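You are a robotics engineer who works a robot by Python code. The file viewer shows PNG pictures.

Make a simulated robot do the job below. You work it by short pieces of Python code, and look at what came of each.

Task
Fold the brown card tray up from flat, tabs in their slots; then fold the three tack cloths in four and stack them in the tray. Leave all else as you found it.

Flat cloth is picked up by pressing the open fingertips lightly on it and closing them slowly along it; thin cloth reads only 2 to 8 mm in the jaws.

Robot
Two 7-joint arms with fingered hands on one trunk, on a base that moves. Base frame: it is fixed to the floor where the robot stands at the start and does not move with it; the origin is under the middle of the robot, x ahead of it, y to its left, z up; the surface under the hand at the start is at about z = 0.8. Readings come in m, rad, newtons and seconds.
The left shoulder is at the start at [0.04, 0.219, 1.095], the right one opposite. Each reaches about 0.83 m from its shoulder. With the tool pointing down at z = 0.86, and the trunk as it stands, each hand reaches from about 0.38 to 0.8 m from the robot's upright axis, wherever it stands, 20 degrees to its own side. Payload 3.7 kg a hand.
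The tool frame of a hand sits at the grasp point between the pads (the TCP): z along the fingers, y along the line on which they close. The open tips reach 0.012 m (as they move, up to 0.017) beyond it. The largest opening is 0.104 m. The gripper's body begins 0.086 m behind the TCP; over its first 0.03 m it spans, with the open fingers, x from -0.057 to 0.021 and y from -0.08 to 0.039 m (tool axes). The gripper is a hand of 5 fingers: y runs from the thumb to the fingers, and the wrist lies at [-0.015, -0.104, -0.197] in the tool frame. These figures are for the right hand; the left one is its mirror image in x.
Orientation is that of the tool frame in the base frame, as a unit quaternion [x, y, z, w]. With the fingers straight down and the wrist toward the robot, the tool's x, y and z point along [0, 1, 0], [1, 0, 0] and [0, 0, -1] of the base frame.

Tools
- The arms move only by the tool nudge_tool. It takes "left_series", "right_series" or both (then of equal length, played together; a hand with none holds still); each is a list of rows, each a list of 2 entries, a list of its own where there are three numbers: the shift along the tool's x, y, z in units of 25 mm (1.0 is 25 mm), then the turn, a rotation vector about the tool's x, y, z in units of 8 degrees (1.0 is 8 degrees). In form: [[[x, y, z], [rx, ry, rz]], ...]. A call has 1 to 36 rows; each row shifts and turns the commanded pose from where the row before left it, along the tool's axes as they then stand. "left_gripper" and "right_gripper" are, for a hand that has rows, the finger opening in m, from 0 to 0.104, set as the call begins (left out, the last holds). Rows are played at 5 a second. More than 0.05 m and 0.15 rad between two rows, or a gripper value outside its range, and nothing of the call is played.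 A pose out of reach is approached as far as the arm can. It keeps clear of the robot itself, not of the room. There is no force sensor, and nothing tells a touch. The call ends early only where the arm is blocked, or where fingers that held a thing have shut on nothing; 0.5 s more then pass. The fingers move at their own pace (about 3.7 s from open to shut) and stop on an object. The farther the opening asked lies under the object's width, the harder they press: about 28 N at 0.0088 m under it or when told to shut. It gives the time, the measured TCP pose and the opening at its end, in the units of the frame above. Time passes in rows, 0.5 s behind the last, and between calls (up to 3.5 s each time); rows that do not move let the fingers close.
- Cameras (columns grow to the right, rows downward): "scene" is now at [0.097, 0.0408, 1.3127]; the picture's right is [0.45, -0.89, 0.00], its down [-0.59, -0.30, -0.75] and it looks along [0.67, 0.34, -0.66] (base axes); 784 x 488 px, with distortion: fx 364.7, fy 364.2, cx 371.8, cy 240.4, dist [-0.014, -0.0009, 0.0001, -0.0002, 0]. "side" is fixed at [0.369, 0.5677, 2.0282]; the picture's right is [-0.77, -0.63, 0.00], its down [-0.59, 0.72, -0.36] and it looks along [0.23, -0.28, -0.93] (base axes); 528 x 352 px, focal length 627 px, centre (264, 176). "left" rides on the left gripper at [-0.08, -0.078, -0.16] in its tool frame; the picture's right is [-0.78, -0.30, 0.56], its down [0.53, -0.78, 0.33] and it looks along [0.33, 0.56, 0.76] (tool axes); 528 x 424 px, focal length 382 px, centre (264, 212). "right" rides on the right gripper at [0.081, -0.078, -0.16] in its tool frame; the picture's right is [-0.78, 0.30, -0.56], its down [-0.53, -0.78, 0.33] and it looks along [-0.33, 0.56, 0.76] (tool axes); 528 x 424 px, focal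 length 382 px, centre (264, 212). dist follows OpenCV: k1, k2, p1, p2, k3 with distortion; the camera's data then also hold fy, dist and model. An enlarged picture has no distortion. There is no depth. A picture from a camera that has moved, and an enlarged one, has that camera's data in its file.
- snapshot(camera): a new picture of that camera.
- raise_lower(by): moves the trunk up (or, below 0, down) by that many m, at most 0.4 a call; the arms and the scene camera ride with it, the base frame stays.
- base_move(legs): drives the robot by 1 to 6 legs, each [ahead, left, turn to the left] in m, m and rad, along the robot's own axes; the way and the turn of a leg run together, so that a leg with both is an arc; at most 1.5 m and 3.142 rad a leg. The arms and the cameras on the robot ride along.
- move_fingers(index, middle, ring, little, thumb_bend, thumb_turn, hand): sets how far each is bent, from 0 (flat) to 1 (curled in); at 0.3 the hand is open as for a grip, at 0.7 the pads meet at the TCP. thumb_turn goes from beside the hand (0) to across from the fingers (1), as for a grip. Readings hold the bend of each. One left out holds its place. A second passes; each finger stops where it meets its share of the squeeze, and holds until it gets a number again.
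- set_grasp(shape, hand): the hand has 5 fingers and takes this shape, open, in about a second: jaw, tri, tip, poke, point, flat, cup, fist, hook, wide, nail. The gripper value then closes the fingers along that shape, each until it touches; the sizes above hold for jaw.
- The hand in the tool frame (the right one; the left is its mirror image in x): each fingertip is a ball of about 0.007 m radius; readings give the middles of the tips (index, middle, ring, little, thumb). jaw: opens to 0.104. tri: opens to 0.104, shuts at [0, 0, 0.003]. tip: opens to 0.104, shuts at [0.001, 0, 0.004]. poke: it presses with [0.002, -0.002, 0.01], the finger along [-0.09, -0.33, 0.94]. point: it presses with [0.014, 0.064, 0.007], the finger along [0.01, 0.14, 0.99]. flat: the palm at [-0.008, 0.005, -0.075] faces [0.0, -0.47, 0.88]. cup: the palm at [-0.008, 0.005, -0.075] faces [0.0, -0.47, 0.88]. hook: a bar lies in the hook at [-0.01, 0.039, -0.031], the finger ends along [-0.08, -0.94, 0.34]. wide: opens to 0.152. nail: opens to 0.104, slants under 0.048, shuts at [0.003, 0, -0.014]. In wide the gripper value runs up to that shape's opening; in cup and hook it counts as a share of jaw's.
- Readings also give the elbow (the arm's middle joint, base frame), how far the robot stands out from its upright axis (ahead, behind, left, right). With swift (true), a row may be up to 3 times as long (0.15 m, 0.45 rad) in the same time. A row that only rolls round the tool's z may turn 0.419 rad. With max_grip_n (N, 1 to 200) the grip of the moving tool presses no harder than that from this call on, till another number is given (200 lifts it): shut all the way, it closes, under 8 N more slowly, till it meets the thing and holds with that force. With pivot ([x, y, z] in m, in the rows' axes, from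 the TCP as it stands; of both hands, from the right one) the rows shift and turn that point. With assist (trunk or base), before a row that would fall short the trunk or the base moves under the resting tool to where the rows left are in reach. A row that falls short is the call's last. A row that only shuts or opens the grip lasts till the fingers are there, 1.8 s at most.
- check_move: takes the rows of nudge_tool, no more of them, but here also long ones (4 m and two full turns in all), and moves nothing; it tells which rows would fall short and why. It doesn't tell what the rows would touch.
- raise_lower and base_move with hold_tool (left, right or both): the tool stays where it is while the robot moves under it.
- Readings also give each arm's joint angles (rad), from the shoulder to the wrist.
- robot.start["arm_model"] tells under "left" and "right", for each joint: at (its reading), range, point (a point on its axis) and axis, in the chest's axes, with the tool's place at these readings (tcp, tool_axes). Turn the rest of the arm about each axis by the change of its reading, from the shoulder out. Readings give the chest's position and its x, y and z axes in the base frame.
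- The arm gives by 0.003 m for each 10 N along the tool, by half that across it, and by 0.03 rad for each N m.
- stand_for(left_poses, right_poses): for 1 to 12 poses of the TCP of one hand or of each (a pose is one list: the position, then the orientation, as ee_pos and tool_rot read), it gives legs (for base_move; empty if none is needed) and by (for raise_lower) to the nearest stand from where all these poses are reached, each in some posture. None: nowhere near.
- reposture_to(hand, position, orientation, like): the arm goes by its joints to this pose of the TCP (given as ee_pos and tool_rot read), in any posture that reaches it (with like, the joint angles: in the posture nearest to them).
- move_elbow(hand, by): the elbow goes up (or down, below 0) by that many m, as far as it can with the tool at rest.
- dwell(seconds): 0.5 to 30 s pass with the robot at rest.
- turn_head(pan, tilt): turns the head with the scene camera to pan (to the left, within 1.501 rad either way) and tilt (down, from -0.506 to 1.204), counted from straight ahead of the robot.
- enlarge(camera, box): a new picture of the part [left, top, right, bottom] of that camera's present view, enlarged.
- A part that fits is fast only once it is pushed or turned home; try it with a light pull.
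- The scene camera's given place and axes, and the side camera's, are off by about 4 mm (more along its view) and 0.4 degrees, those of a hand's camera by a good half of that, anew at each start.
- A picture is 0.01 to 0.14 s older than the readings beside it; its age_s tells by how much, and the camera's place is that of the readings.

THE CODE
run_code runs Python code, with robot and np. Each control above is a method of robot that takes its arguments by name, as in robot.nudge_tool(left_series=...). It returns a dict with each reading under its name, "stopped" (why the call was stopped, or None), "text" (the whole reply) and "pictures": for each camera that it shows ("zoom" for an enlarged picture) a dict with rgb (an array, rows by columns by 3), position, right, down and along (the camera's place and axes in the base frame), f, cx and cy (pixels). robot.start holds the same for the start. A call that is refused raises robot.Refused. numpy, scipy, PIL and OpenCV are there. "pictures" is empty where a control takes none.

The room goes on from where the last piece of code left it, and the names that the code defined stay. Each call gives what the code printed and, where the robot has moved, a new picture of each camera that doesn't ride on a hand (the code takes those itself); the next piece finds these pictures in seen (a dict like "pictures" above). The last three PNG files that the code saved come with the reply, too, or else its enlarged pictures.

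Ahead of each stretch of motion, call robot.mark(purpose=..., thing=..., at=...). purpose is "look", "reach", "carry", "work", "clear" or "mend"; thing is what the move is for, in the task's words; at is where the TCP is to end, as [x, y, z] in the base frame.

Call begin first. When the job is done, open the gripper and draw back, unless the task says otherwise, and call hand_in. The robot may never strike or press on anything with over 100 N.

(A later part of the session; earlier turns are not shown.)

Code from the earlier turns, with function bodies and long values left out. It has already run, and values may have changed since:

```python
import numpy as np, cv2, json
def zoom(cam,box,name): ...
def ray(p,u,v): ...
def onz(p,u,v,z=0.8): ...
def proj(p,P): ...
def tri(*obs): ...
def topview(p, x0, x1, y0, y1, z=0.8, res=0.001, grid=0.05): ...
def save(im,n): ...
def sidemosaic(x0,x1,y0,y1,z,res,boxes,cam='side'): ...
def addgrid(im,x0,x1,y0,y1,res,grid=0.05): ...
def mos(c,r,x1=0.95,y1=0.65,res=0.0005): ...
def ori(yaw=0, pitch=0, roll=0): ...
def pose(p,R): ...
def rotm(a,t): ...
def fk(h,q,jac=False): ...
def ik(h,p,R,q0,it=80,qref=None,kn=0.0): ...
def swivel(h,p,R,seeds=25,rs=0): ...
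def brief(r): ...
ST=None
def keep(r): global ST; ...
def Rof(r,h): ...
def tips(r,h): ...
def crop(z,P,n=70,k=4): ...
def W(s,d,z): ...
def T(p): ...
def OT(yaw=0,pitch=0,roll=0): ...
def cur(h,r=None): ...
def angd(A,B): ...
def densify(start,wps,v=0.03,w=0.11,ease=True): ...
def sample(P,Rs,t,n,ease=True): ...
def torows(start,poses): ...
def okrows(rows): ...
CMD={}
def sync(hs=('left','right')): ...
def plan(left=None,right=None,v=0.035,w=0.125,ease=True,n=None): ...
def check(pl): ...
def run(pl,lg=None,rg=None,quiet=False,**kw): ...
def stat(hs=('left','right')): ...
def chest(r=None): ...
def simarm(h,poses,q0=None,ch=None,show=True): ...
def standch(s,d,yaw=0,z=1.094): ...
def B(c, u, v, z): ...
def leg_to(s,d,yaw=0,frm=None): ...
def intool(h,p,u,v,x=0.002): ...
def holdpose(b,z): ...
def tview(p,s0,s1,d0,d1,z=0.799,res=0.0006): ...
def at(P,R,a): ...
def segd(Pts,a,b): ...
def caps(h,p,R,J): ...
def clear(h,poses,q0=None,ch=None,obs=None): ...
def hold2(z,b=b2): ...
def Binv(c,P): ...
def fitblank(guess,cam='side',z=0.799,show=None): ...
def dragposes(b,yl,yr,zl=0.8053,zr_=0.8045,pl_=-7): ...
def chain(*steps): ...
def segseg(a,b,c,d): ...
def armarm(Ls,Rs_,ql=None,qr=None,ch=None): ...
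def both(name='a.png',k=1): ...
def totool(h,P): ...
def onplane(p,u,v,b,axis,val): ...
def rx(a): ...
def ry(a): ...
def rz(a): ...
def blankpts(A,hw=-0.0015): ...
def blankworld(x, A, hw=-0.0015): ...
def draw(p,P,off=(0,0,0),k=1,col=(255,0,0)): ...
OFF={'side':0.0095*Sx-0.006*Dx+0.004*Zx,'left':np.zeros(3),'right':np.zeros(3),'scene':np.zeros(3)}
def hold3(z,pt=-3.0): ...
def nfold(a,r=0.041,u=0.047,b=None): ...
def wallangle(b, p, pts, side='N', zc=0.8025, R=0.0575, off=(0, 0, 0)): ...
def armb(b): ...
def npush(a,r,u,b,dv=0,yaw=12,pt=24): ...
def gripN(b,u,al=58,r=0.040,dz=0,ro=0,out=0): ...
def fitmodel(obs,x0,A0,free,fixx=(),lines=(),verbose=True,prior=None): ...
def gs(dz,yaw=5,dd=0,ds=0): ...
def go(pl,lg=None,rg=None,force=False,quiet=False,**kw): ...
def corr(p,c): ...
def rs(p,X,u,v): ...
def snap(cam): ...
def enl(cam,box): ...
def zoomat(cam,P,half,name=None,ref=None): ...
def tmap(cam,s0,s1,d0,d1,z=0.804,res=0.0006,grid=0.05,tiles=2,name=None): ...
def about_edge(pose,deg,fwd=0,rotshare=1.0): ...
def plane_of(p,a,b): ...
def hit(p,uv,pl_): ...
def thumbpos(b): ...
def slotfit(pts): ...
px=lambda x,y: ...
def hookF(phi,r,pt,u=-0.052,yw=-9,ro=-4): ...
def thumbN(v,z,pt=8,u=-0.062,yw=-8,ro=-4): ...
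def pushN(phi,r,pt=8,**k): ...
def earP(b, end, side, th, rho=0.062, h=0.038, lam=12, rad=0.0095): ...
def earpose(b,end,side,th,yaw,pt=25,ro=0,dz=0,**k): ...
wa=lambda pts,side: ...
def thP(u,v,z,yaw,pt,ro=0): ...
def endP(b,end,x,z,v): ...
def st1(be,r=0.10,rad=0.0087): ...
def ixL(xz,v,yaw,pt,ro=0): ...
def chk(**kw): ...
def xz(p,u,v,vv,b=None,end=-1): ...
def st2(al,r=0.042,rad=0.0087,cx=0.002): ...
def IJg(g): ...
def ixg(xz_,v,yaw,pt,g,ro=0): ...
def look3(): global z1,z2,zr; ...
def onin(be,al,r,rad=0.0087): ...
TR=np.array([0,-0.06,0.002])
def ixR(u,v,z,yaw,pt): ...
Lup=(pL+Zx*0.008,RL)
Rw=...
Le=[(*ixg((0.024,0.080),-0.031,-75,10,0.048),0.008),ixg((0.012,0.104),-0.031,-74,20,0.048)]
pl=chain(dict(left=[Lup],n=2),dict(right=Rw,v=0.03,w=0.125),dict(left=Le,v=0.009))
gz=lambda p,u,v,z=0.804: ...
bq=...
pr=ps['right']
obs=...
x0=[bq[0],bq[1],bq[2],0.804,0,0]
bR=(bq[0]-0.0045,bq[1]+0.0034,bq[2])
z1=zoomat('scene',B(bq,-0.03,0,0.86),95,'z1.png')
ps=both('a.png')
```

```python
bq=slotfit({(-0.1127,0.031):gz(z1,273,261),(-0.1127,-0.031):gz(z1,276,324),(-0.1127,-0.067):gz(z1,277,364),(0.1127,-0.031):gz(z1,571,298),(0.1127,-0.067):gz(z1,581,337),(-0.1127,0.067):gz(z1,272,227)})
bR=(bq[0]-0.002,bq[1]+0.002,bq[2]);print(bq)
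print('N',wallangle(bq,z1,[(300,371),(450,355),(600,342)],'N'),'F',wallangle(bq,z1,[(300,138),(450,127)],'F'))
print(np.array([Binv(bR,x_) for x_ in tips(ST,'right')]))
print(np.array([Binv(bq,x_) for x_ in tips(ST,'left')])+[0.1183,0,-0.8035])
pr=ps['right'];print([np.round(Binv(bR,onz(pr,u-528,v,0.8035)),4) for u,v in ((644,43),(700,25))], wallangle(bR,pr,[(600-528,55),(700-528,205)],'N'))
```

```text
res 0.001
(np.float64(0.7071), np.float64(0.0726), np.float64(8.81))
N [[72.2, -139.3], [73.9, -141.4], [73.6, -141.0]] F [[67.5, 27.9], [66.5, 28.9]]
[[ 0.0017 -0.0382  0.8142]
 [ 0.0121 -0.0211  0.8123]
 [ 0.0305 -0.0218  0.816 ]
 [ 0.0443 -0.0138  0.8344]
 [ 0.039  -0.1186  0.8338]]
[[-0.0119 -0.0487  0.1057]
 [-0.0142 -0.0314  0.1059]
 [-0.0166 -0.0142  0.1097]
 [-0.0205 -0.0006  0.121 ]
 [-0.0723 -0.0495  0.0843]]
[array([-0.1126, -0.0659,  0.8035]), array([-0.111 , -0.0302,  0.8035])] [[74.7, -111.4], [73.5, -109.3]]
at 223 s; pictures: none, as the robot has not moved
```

```python
r=keep(robot.move_fingers(thumb_bend=0.64,hand='right'));stat(['right']);print(ST['right_fingertips'])
print(np.array([Binv(bR,x_) for x_ in tips(ST,'right')]))
z1=zoomat('scene',B(bq,-0.03,0,0.86),95,'z1.png');ps=both('a.png')
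```

```text
t 223.7 chest z 1.1553
right T [ 0.7471 -0.0052  0.8284] err mm [-4.4  2.7 10. ] rot err [ 1.9 -2.2  0.1] gap 0.0482 bend [0.31, 0.21, 0.3, 0.3, 0.69, 0.98] elb [ 0.993 -0.13   1.24 ] 
    q [1.895, 0.265, -2.393, 1.756, 1.318, -0.541, 1.079]
[[0.0055, 0.0568, 0.0026], [-0.0107, 0.0736, 0.0004], [-0.0275, 0.0594, 0.0], [-0.0433, 0.0569, -0.0183], [0.0062, -0.0067, 0.0004]]
[[ 0.0018 -0.0376  0.8131]
 [ 0.0096 -0.0156  0.8114]
 [ 0.0306 -0.0212  0.8149]
 [ 0.0443 -0.0132  0.8333]
 [ 0.0264 -0.0939  0.8295]]
at 224 s; pictures: scene, side, z1.png, a.png
```

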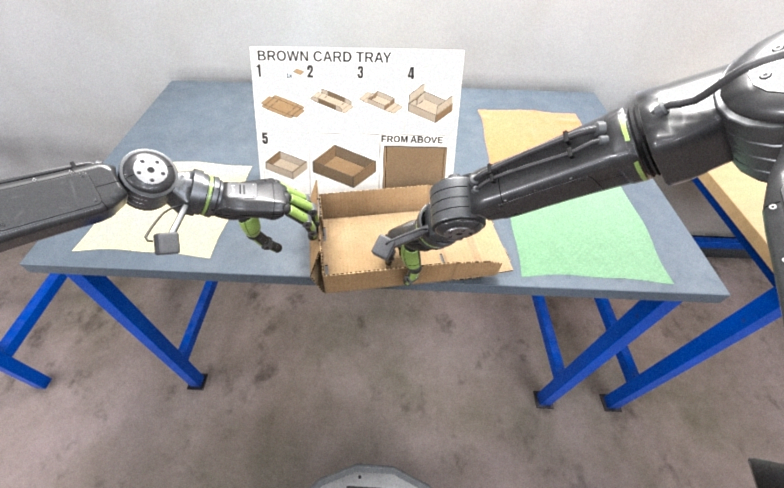

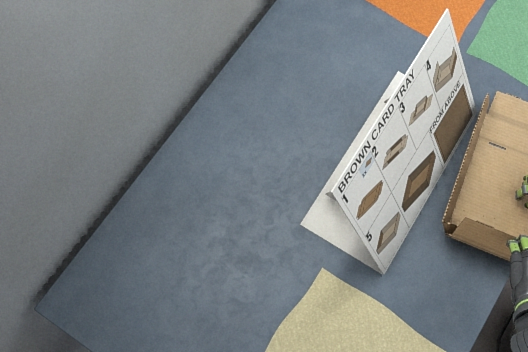

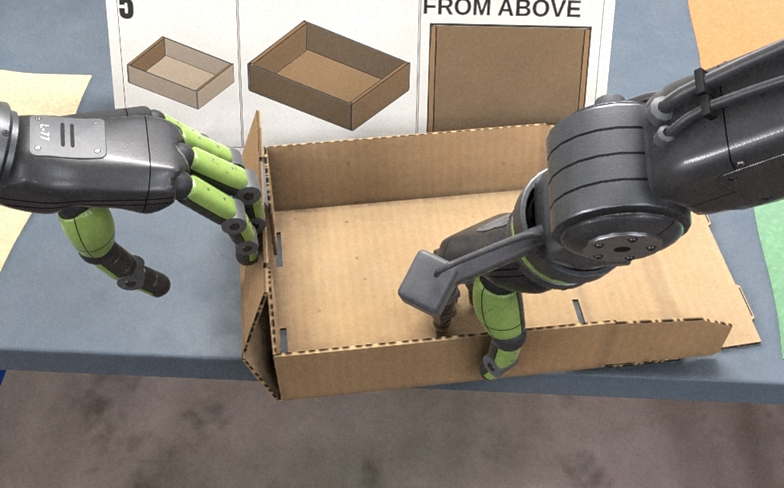

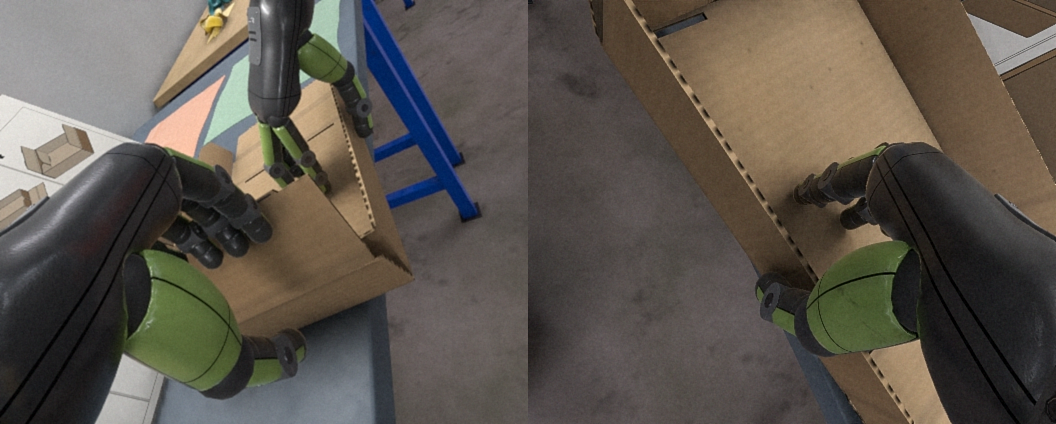

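```python
bq=slotfit({(-0.1127,0.031):gz(z1,280,265),(-0.1127,-0.031):gz(z1,283,328),(0.1127,-0.031):gz(z1,575,300),(-0.1127,0.067):gz(z1,278,232)})
bR=(bq[0]-0.002,bq[1]+0.002,bq[2]);print(bq)
print('N',wallangle(bq,z1,[(300,350),(450,336),(600,323)],'N'),'F',wallangle(bq,z1,[(300,145),(450,132)],'F'))
print(np.array([Binv(bq,x_) for x_ in tips(ST,'left')])+[0.1183,0,-0.8035])
x0=[bq[0],bq[1],bq[2],0.804,0,0]
obs=[(z1,'scene','iNL',262,267),(z1,'scene','iFL',258,110),(z1,'scene','wNL',275,352),(z1,'scene','wFL',265,148),(z1,'scene','oNL',245,360)]
x,A=fitmodel(obs,x0,dict(N=90,F=70,NL=90,FL=90,L1=70,L2=40,L3=0),['N','F','L1','L2'],fixx=(0,1,2,3,4,5))
pl_=ps['left'];print(np.round(Binv(bq,onz(pl_,414,280,0.802)),4), xz(pl_,384,258,-0.094),xz(pl_,308,177,-0.0865))
z2=zoomat('side',B(bq,-0.10,0.07,0.84),40,'z2.png')
```

```text
res 0.0004
(np.float64(0.7025), np.float64(0.0797), np.float64(9.45))
N [[89.6, -160.6], [89.2, -160.2], [88.0, -158.8]] F [[70.5, 25.4], [67.4, 28.6]]
[[-0.0095 -0.0536  0.1052]
 [-0.0113 -0.037   0.106 ]
 [-0.0135 -0.0198  0.1097]
 [-0.0173 -0.0061  0.121 ]
 [-0.0696 -0.0544  0.0843]]
pose [0.7025 0.0797 9.45   0.804  0.     0.    ] {'N': 88.5, 'F': 69.1, 'NL': 90.0, 'FL': 90.0, 'L1': 74.7, 'L2': 29.4, 'L3': 0.0} max res mm 9.7
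[-0.1185 -0.0954  0.802 ] [-0.0108  0.0442] [0.0073 0.1093]
at 224 s; pictures: z2.png
```

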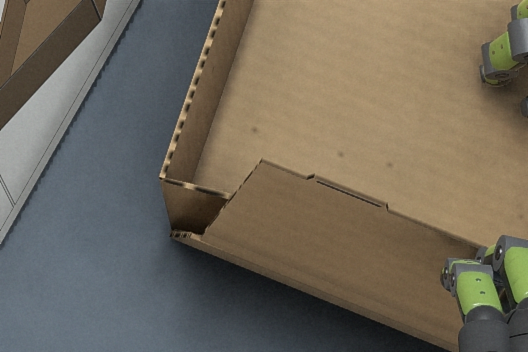

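```python
S3=[ixg(onin(82,18,0.048),-0.050,-73,20,0.048),ixg(onin(90,35,0.048),-0.044,-73,18,0.048),ixg(onin(90,55,0.048),-0.038,-74,15,0.048),ixg(onin(90,75,0.048),-0.035,-75,11,0.048),(*ixg(onin(90,96,0.048),-0.033,-76,7,0.048),0.005)]
pl=plan(left=S3,v=0.008,w=0.07);print(len(pl['left']));armarm(pl['left'],[CMD['right']])
robot.mark(purpose='work',thing='left inner wall of the card tray',at=list(S3[-1][0]))
r=go(pl)
def look4():
    global z1,z2,ps
    print(np.array([Binv(bq,x) for x in tips(ST,'left')])+[0.1183,0,-0.8035])
    z1=zoomat('scene',B(bq,-0.10,0,0.85),62,'z1.png')
    z2=zoomat('side',B(bq,-0.09,0.05,0.84),50,'z2.png');ps=both('a.png')
look4()
```

```text
13
arm-arm [(('fing', 'fing'), (0.031, 12)), (('fing', 'palm'), (0.039, 12)), (('palm', 'palm'), (0.078, 12)), (('palm', 'fing'), (0.08, 12))]
t 226.8 chest z 1.1551
left T [0.6083 0.0336 0.8706] err mm [ 0.9 -0.3  3.8] rot err [-0.2 -0.3 -0.1] gap 0.0481 bend [0.52, 0.52, 0.52, 0.52, 0.51, 1.0] elb [ 0.286 -0.179  1.15 ] 
    q [1.576, 0.735, -1.911, 1.585, 2.162, -0.604, -0.862]
[[ 0.0496 -0.0334  0.067 ]
 [ 0.0485 -0.0168  0.0677]
 [ 0.0478  0.0005  0.0714]
 [ 0.0471  0.0145  0.0829]
 [-0.0137 -0.0323  0.0597]]
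at 227 s; pictures: scene, side, z1.png, z2.png, a.png
```

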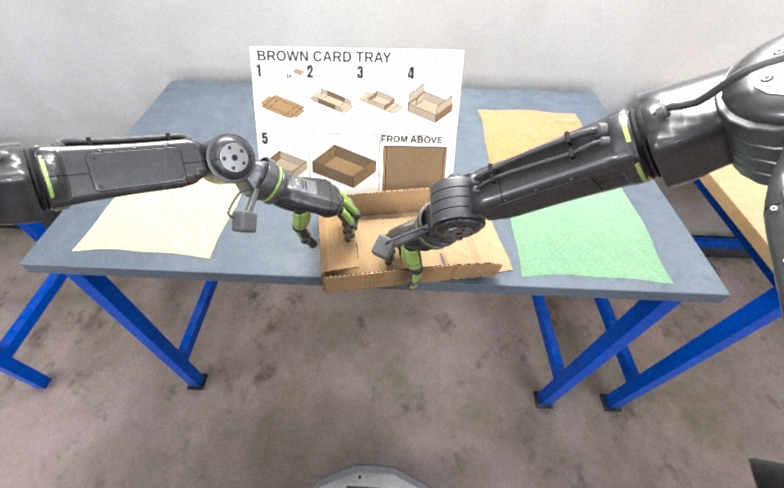

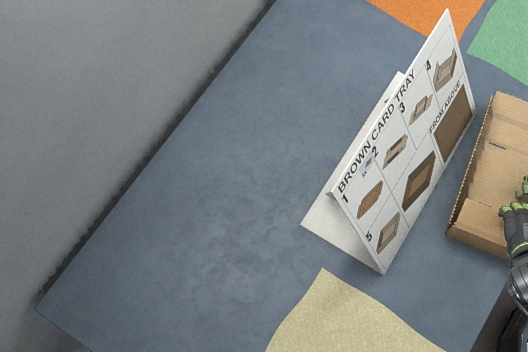

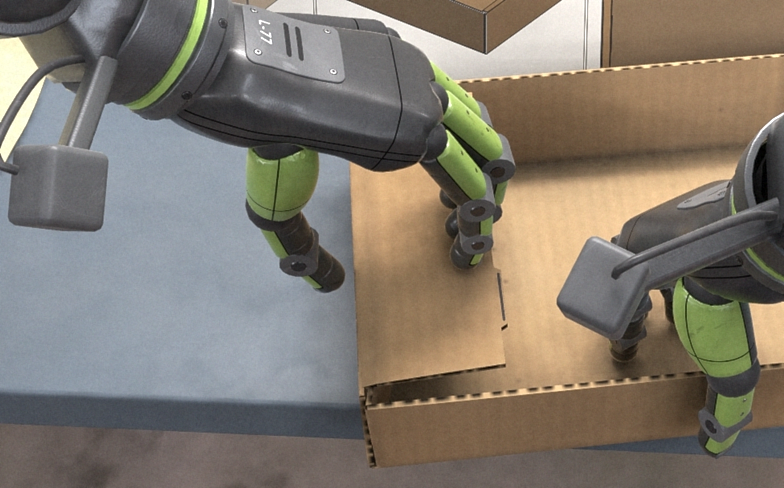

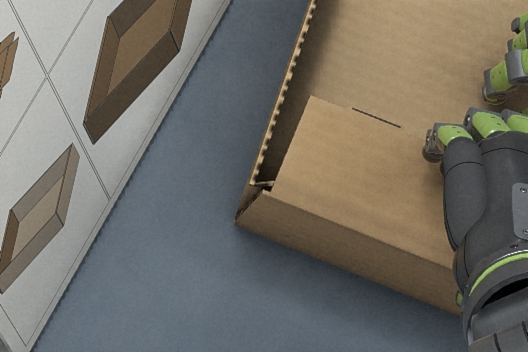

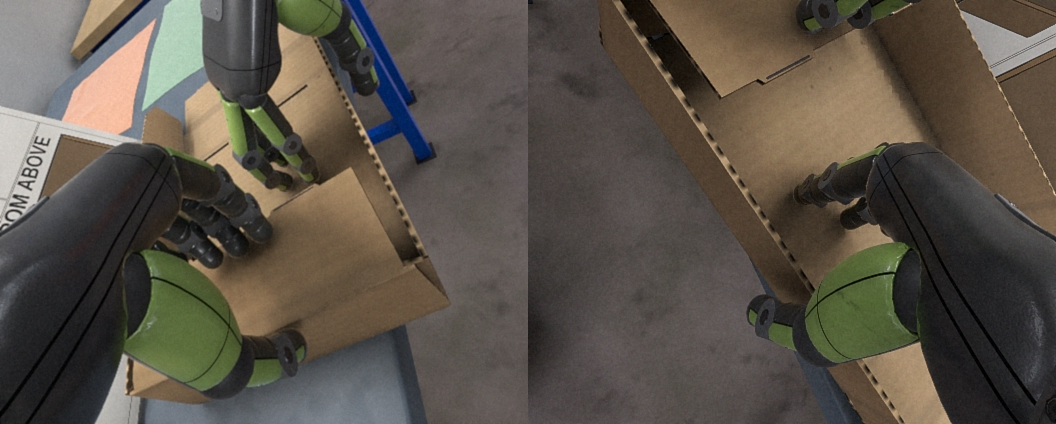

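```python
def on3(psi,r=0.040,rad=0.0087,c=(0.007,0.0595)):
    a=np.radians(psi);return (c[0]+r*np.cos(a)+rad*np.sin(a),c[1]-r*np.sin(a)+rad*np.cos(a))
pl=plan(left=[ixg(on3(22),-0.033,-77,4,0.048)],v=0.004)
robot.mark(purpose='work',thing='left inner wall of the card tray',at=list(pl['left'][-1][0]))
r=go(pl);look4()
```

```text
t 228.1 chest z 1.1544
left T [0.6083 0.0347 0.8626] err mm [2.2 0.4 4.7] rot err [-0.2 -0.8  0. ] gap 0.0482 bend [0.51, 0.52, 0.52, 0.52, 0.51, 1.0] elb [ 0.295 -0.172  1.157] 
    q [1.611, 0.695, -1.969, 1.567, 2.155, -0.606, -0.846]
[[ 0.0497 -0.0328  0.0574]
 [ 0.0489 -0.0161  0.0582]
 [ 0.0486  0.0011  0.062 ]
 [ 0.0487  0.0151  0.0736]
 [-0.0139 -0.0307  0.0533]]
at 228 s; pictures: scene, side, z1.png, z2.png, a.png
```

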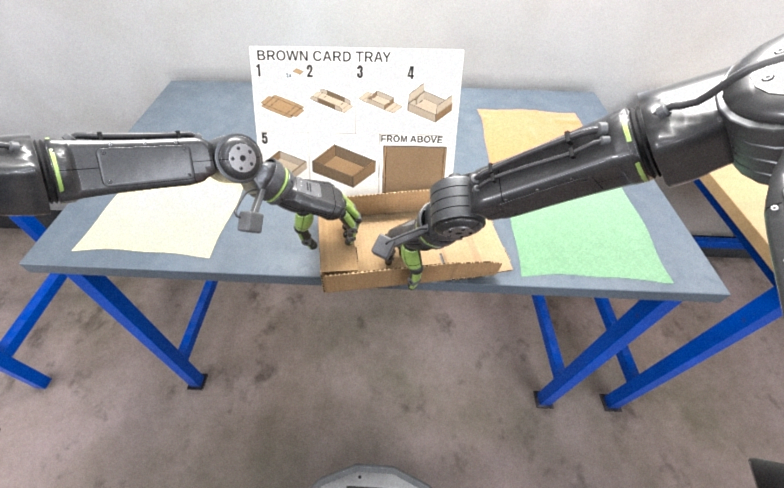

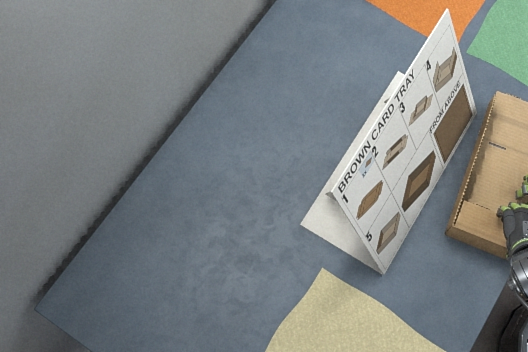

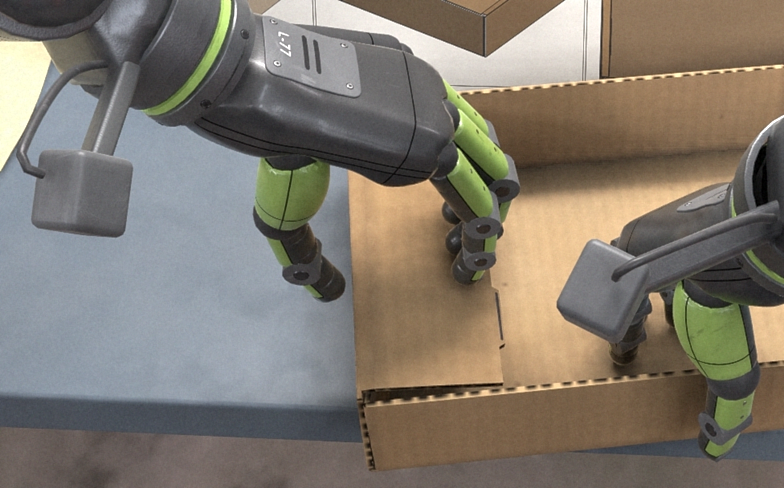

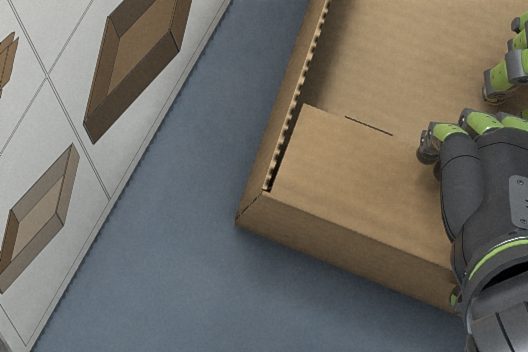

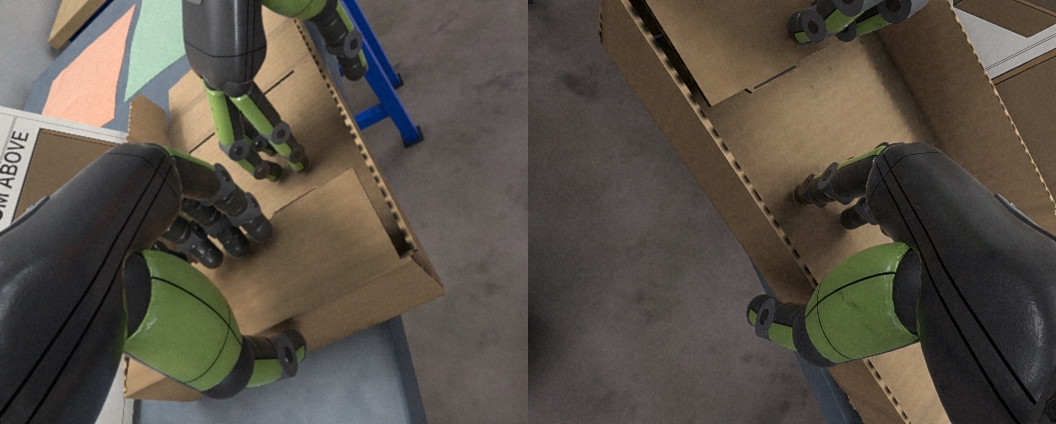

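```python
rows=[]
for i,(psi,g) in enumerate(((27,0.0435),(33,0.039),(39,0.038),(45,0.038),(49,0.038),(50,0.038))):
    rows.append(ixg(on3(psi,r=0.039),-0.032,-78-0.3*i,3-0.5*i,g))
pl={'left':rows}
robot.mark(purpose='work',thing='left inner wall of the card tray',at=list(rows[-1][0]))
r=go(pl,lg=0.038);look4()
```

```text
t 229.8 chest z 1.1543
left T [0.608  0.0366 0.8593] err mm [ 5.4  0.3 16.8] rot err [-1.9 -1.2  0.2] gap 0.0419 bend [0.54, 0.54, 0.58, 0.58, 0.55, 1.0] elb [ 0.303 -0.166  1.154] 
    q [1.593, 0.665, -1.95, 1.515, 2.164, -0.665, -0.892]
[[ 0.0469 -0.0327  0.0523]
 [ 0.0466 -0.0163  0.0543]
 [ 0.0403  0.0004  0.0572]
 [ 0.0417  0.0167  0.0691]
 [-0.0089 -0.0281  0.0517]]
at 230 s; pictures: scene, side, z1.png, z2.png, a.png
```

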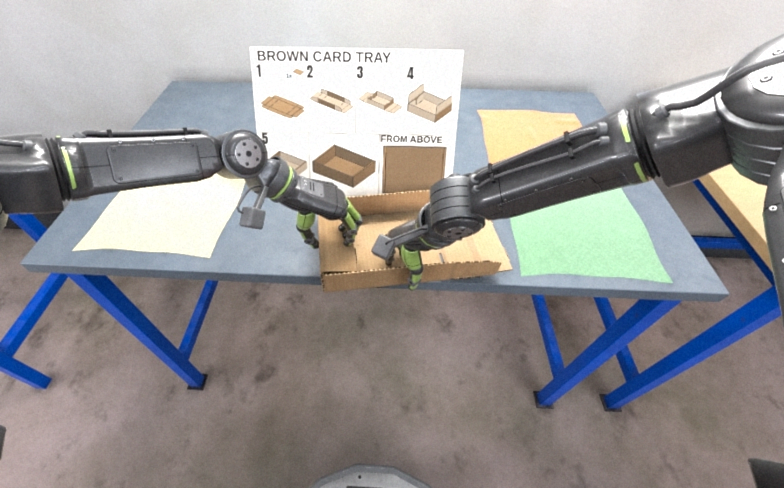

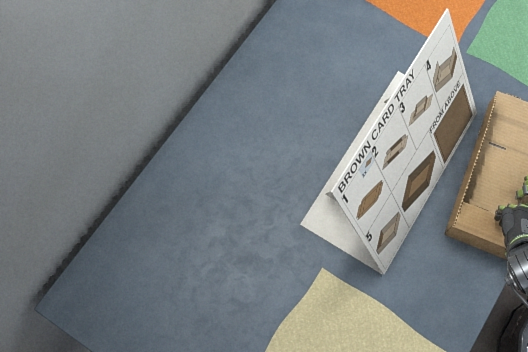

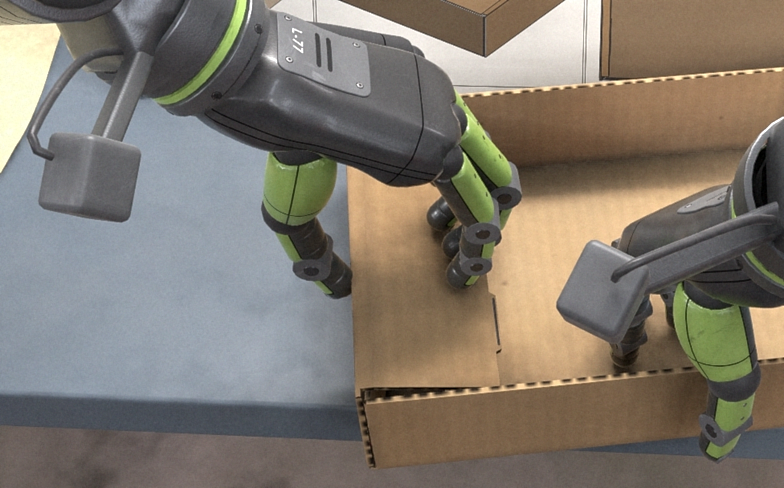

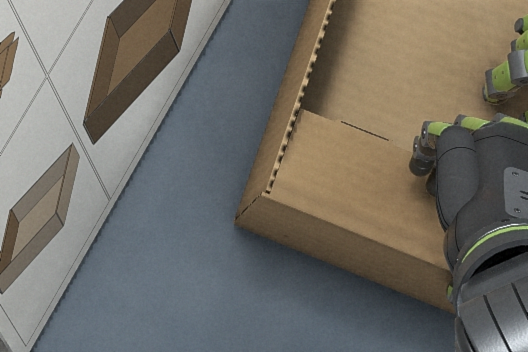

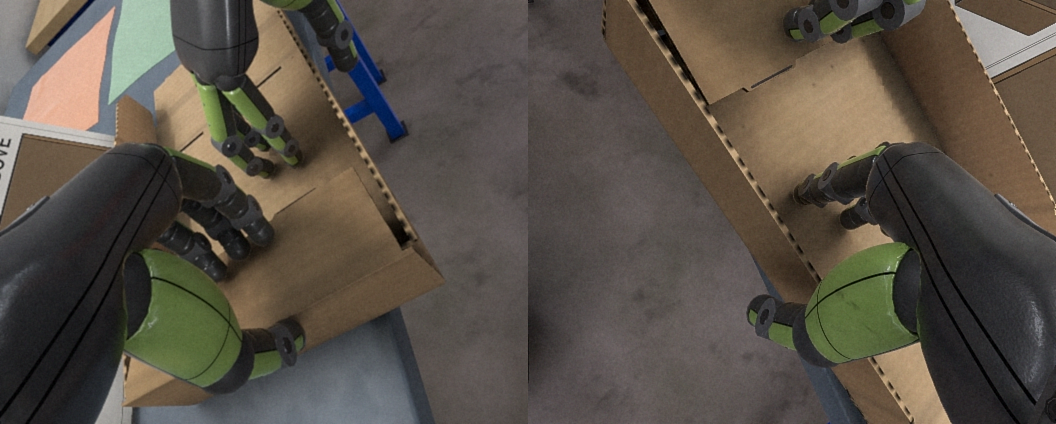

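```python
FT=np.array(ST['left_fingertips']);print(FT)
G=0.040;THg=lambda g:np.array([0,-0.008-g/2,0.003])
def thg(x,z,v,yaw,pt,g,ro=0): return at(endP(bq,-1,x,z,v),OT(yaw,pt,ro),THg(g))
for hd in (-78,-68):
    U=[(*thg(-0.0075,0.050,-0.030,-79,6,0.038),0.006),thg(-0.0068,0.051,-0.032,(hd-79)/2,22,0.038),thg(-0.0068,0.052,-0.034,hd,40,0.038)]
    pl=plan(left=U,v=0.008,w=0.08);print(len(pl['left']));simarm('left',pl['left']);armarm(pl['left'],[CMD['right']])
    back=pl['left'][::-1][:-2]
    print(chk(left=pl['left']+back))
    print(np.round(Binv(bq,U[-1][0]+U[-1][1]@IJg(0.038))+[0.1183,0,-0.8035],4))
```

```text
[[-0.0063  0.0286  0.0048]
 [ 0.0101  0.0287  0.0029]
 [ 0.0269  0.0229  0.    ]
 [ 0.0434  0.0252 -0.0117]
 [-0.0005 -0.0271  0.0028]]
12
left 0 err 0.0000 q [ 1.57  0.65 -1.96  1.48  2.16 -0.68 -0.91] elb [ 0.31 -0.17  1.15] wr [0.49 0.03 1.04] reach 0.477
left 2 err 0.0000 q [ 1.56  0.68 -1.92  1.51  2.2  -0.66 -0.94] elb [ 0.3  -0.17  1.15] wr [0.49 0.03 1.04] reach 0.472
left 5 err 0.0000 q [ 1.4   0.79 -1.75  1.52  2.34 -0.64 -1.17] elb [ 0.28 -0.2   1.11] wr [0.45 0.02 1.03] reach 0.469
left 8 err 0.0000 q [ 1.17  0.86 -1.51  1.5   2.57 -0.67 -1.48] elb [ 0.26 -0.23  1.07] wr [0.42 0.01 0.99] reach 0.474
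left 11 err 0.0000 q [ 0.99  0.86 -1.34  1.45  2.74 -0.75 -1.7 ] elb [ 0.26 -0.24  1.04] wr [0.4  0.   0.96] reach 0.484
arm-arm [(('fing', 'fing'), (0.026, 2)), (('fing', 'palm'), (0.035, 2)), (('palm', 'fing'), (0.065, 0)), (('palm', 'palm'), (0.066, 0))]
every row is in reach
[ 0.0347 -0.0382  0.0853]
12
left 0 err 0.0000 q [ 1.57  0.65 -1.96  1.48  2.16 -0.68 -0.91] elb [ 0.31 -0.17  1.15] wr [0.49 0.03 1.04] reach 0.477
left 2 err 0.0000 q [ 1.56  0.69 -1.92  1.51  2.2  -0.66 -0.94] elb [ 0.3  -0.17  1.15] wr [0.49 0.03 1.04] reach 0.472
left 5 err 0.0000 q [ 1.42  0.81 -1.77  1.56  2.32 -0.57 -1.1 ] elb [ 0.27 -0.2   1.12] wr [0.45 0.01 1.02] reach 0.461
left 8 err 0.0000 q [ 1.16  0.9  -1.52  1.6   2.52 -0.5  -1.39] elb [ 0.25 -0.24  1.07] wr [ 0.42 -0.01  0.99] reach 0.455
left 11 err 0.0000 q [ 0.91  0.93 -1.28  1.6   2.7  -0.51 -1.65] elb [ 0.24 -0.26  1.03] wr [ 0.4  -0.03  0.96] reach 0.454
arm-arm [(('fing', 'fing'), (0.026, 2)), (('fing', 'palm'), (0.035, 2)), (('palm', 'fing'), (0.065, 0)), (('palm', 'palm'), (0.066, 0))]
every row is in reach
[ 0.0348 -0.0309  0.0853]
at 230 s; pictures: scene, side
```

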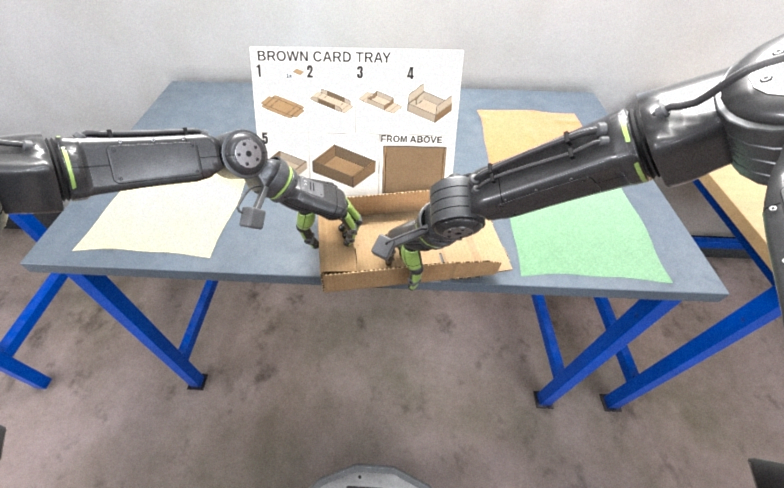

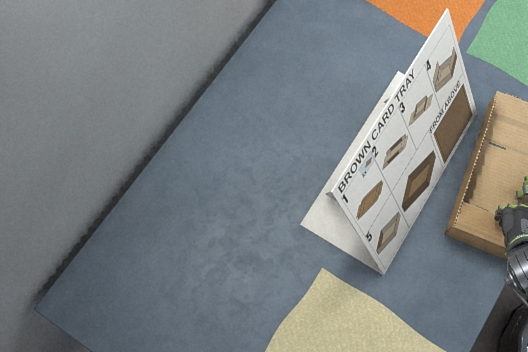

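```python
U=[(*thg(-0.0062,0.050,-0.030,-79,6,0.038),0.006),thg(-0.0058,0.051,-0.030,-78,22,0.038),thg(-0.0058,0.052,-0.030,-78,38,0.038)]
pl=plan(left=U,v=0.008,w=0.08)
robot.mark(purpose='mend',thing='far left ear under the inner wall',at=list(U[-1][0]))
r=go(pl);look4()
```

```text
t 232.6 chest z 1.1544
left T [0.6036 0.0341 0.876 ] err mm [-0.5  0.3  1.5] rot err [ 0.2 -0.3  0.1] gap 0.037 bend [0.56, 0.56, 0.6, 0.59, 0.55, 1.0] elb [ 0.259 -0.243  1.025] 
    q [0.925, 0.845, -1.201, 1.471, 2.536, -0.763, -1.548]
[[ 0.0348 -0.0336  0.0844]
 [ 0.0353 -0.0169  0.0868]
 [ 0.0288 -0.0012  0.0858]
 [ 0.0218  0.015   0.0958]
 [-0.0073 -0.0289  0.0532]]
at 233 s; pictures: scene, side, z1.png, z2.png, a.png
```

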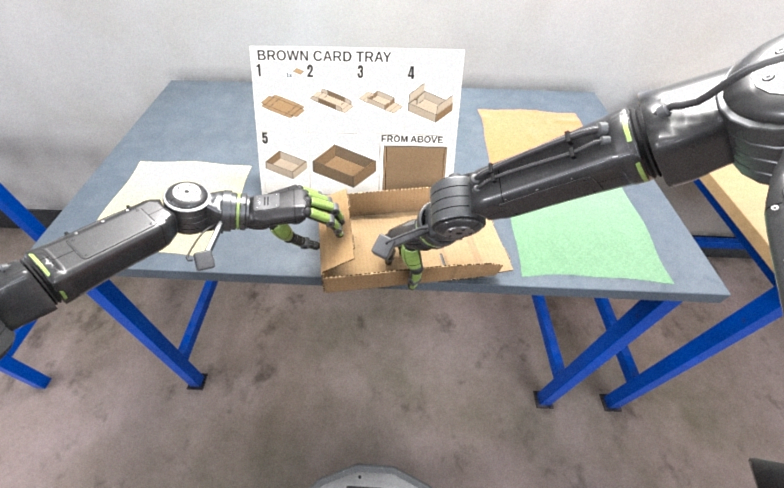

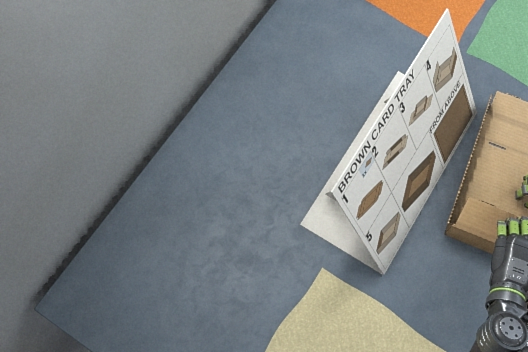

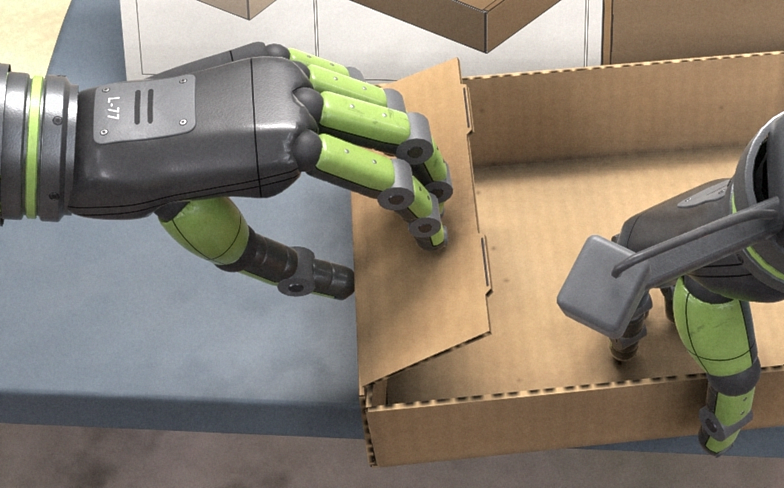

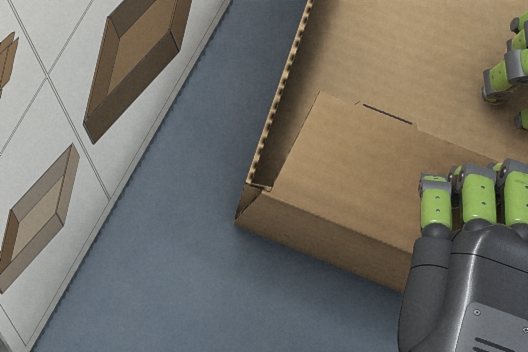

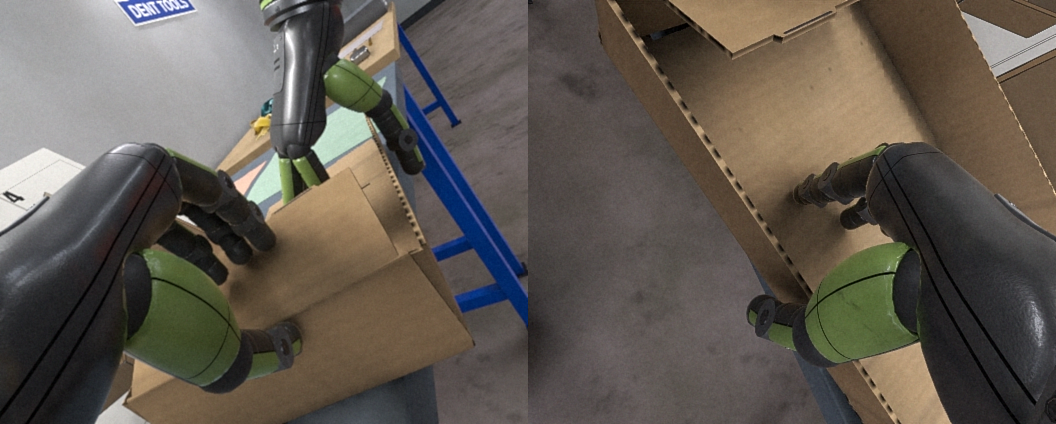

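```python
D=[thg(-0.0065,0.051,-0.030,-78,24,0.038),thg(-0.0068,0.050,-0.030,-79,12,0.038),(*thg(-0.0075,0.047,-0.030,-79,4,0.038),0.005),(*ixg(on3(42,r=0.039,c=(0.008,0.0595)),-0.032,-79,1,0.038),0.004)]
pl=plan(left=D,v=0.008,w=0.08);print(len(pl['left']))
robot.mark(purpose='work',thing='left inner wall of the card tray',at=list(D[-1][0]))
r=go(pl);look4()
```

```text
11
t 235.2 chest z 1.1555
left T [0.6086 0.0364 0.851 ] err mm [ 2.1 -0.2  4.1] rot err [ 0.  -0.5 -0.1] gap 0.038 bend [0.55, 0.56, 0.6, 0.59, 0.55, 1.0] elb [ 0.298 -0.174  1.107] 
    q [1.386, 0.688, -1.648, 1.515, 1.869, -0.822, -0.74]
[[ 0.0447 -0.0328  0.0443]
 [ 0.0442 -0.0163  0.0455]
 [ 0.0393  0.0001  0.0482]
 [ 0.0397  0.0166  0.06  ]
 [-0.0093 -0.0278  0.0433]]
at 235 s; pictures: scene, side, z1.png, z2.png, a.png
```

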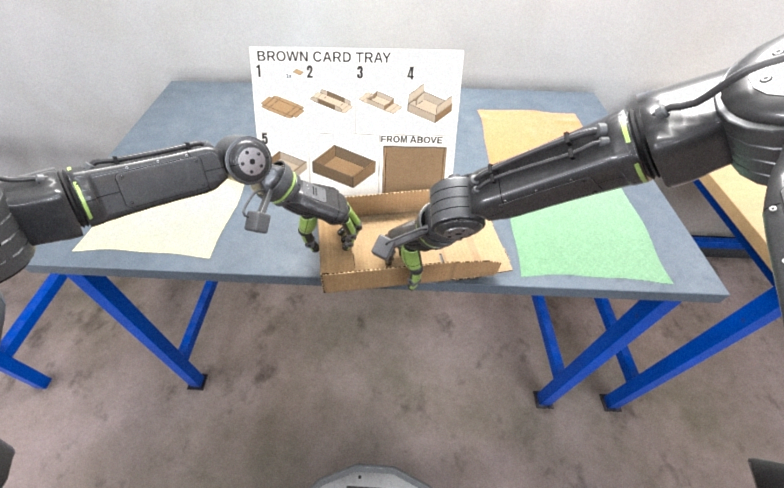

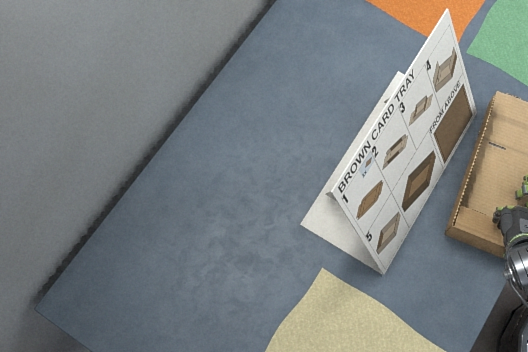

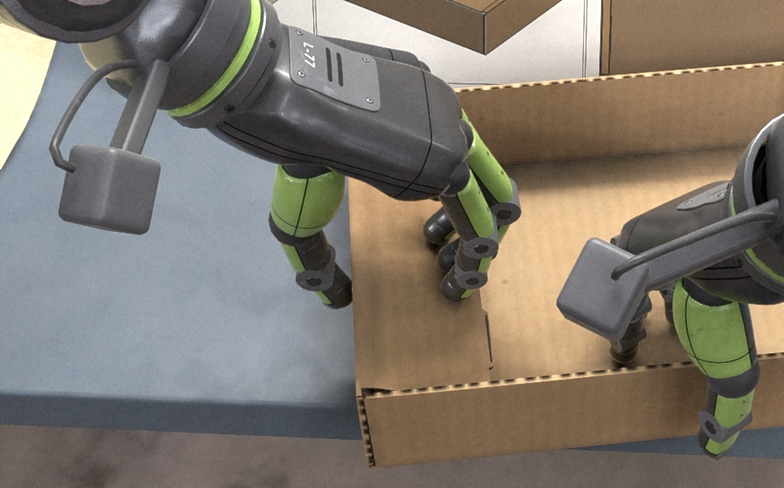

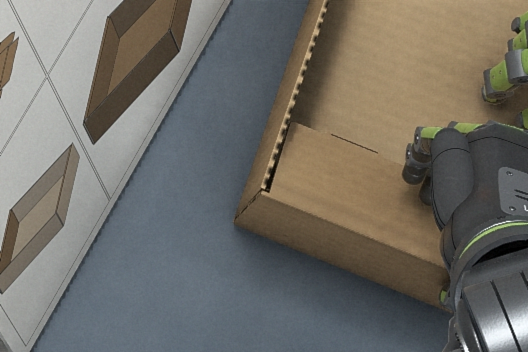

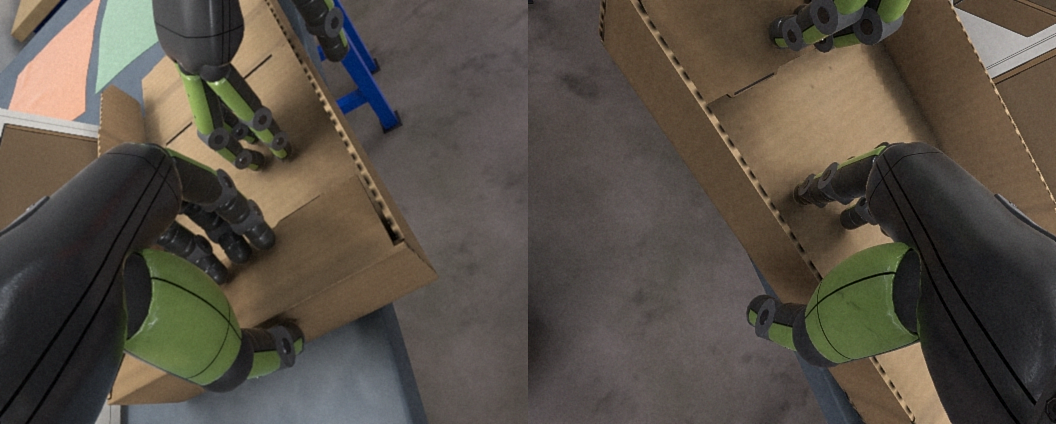

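```python
rows=[]
for g,z,hd in ((0.034,0.036,-79),(0.029,0.030,-79.5),(0.024,0.026,-80),(0.019,0.0235,-80.5),(0.0145,0.022,-80.5),(0.0115,0.0215,-80.5),(0.0115,0.0215,-80.5),(0.0115,0.0215,-80.5)):
    rows.append(thg(-0.0088,z,-0.027,hd,0,g))
pl={'left':rows}
robot.mark(purpose='work',thing='left inner wall, tabs into their slots',at=list(rows[-1][0]))
r=go(pl,lg=0.0);print(r['text'][:300]);look4()
```

```text
t 237.2 chest z 1.1556
left T [0.5959 0.0354 0.8367] err mm [0.8 0.9 8.7] rot err [ 0.1 -0.6  0.2] gap 0.0226 bend [0.65, 0.64, 0.65, 0.64, 0.62, 1.0] elb [ 0.297 -0.177  1.1  ] 
    q [1.356, 0.695, -1.641, 1.487, 1.876, -0.843, -0.806]
t: 237.2
left_ee_pos: [0.1921, 0.0235, 0.8367]
left_tool_rot: [0.991, 0.134, 0.005, 0.0]
left_finger_gap: 0.0226
left_shape: jaw
left_bend: [0.65, 0.64, 0.65, 0.64, 0.62, 1.0]
left_fingertips: [[-0.006, 0.0145, 0.0011], [0.0113, 0.0159, 0.0021], [0.0283, 0.0148, -0.0001], [0.0434, 0.0168, -0.0124], 
[[ 0.0204 -0.0322  0.0321]
 [ 0.0218 -0.0149  0.0312]
 [ 0.0206  0.0021  0.0336]
 [ 0.0225  0.0171  0.0461]
 [-0.0064 -0.0272  0.0314]]
at 237 s; pictures: scene, side, z1.png, z2.png, a.png
```

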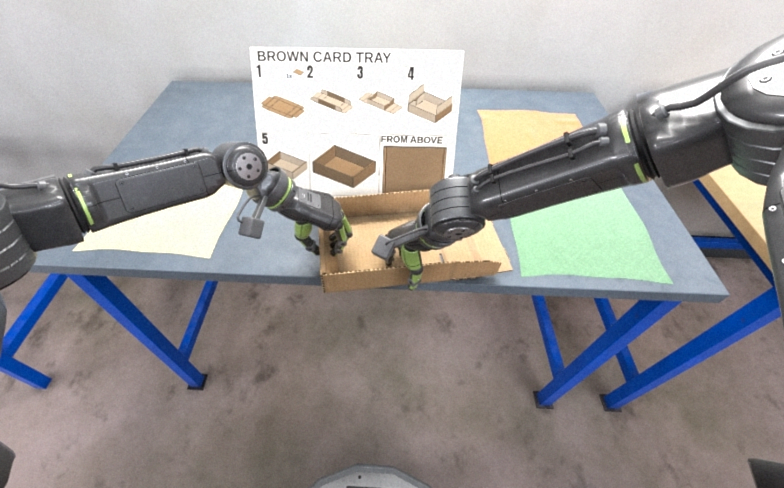

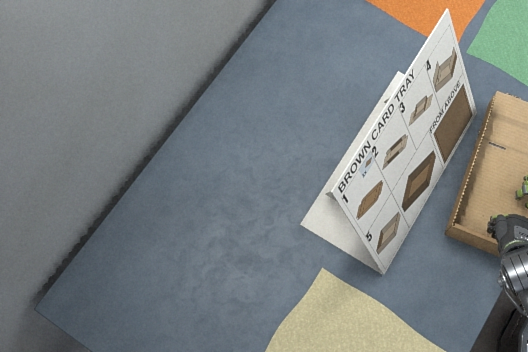

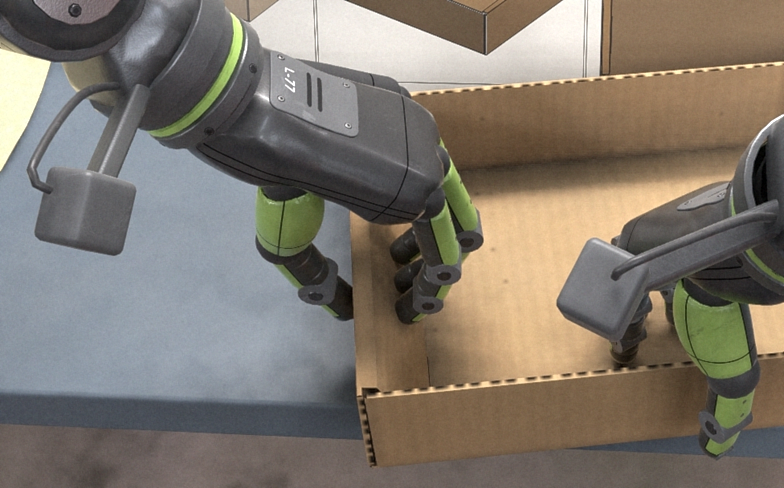

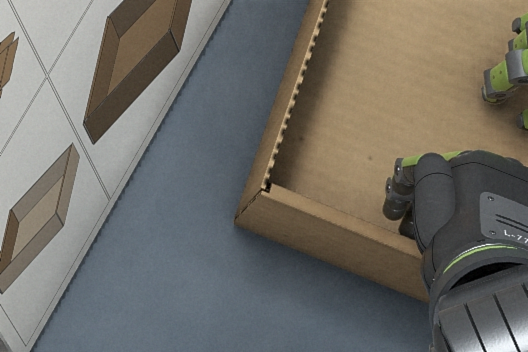

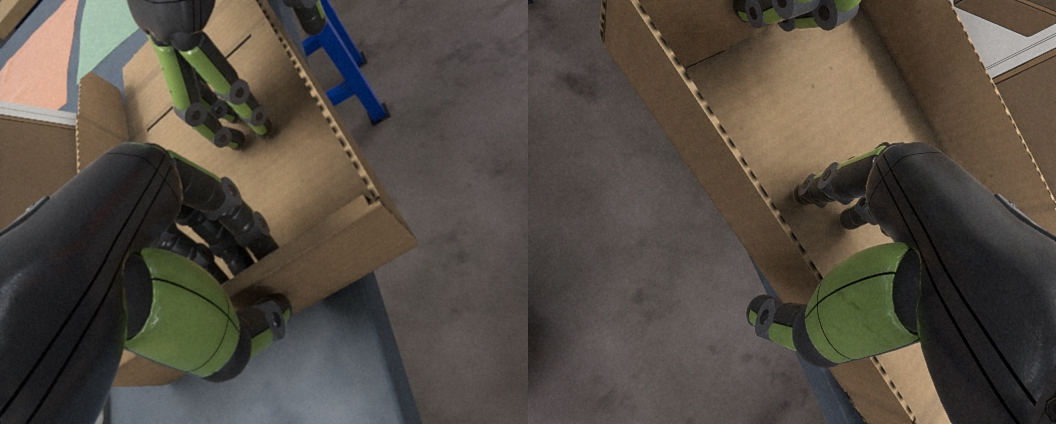

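```python
p1=thg(-0.0085,0.0305,-0.027,-80.5,5,0.0115)
pl=chain(dict(left=[p1],n=4),dict(wait=4))
r=go(pl);print(ST['left_fingertips']);look4()
zr=robot.enlarge(camera='right',box=[110,0,310,161])['pictures']['zoom'];save(np.clip(zr['rgb']*1.5,0,255).astype('uint8'),'zr.png')
```

```text
t 238.9 chest z 1.1555
left T [0.5941 0.0344 0.8388] err mm [-1.  -0.   0.6] rot err [ 0.4 -0.2 -0. ] gap 0.0197 bend [0.65, 0.65, 0.65, 0.64, 0.63, 1.0] elb [ 0.287 -0.188  1.09 ] 
    q [1.306, 0.735, -1.585, 1.496, 1.939, -0.82, -0.894]
[[-0.0052, 0.0148, 0.003], [0.0097, 0.0149, 0.0015], [0.0264, 0.0136, -0.0009], [0.0434, 0.0168, -0.0124], [0.0004, -0.0114, 0.001]]
[[ 0.019  -0.032   0.0335]
 [ 0.019  -0.0171  0.0351]
 [ 0.0175 -0.0005  0.0374]
 [ 0.0197  0.0165  0.0493]
 [-0.0073 -0.0264  0.0334]]
at 239 s; pictures: scene, side, z2.png, a.png, zr.png
```

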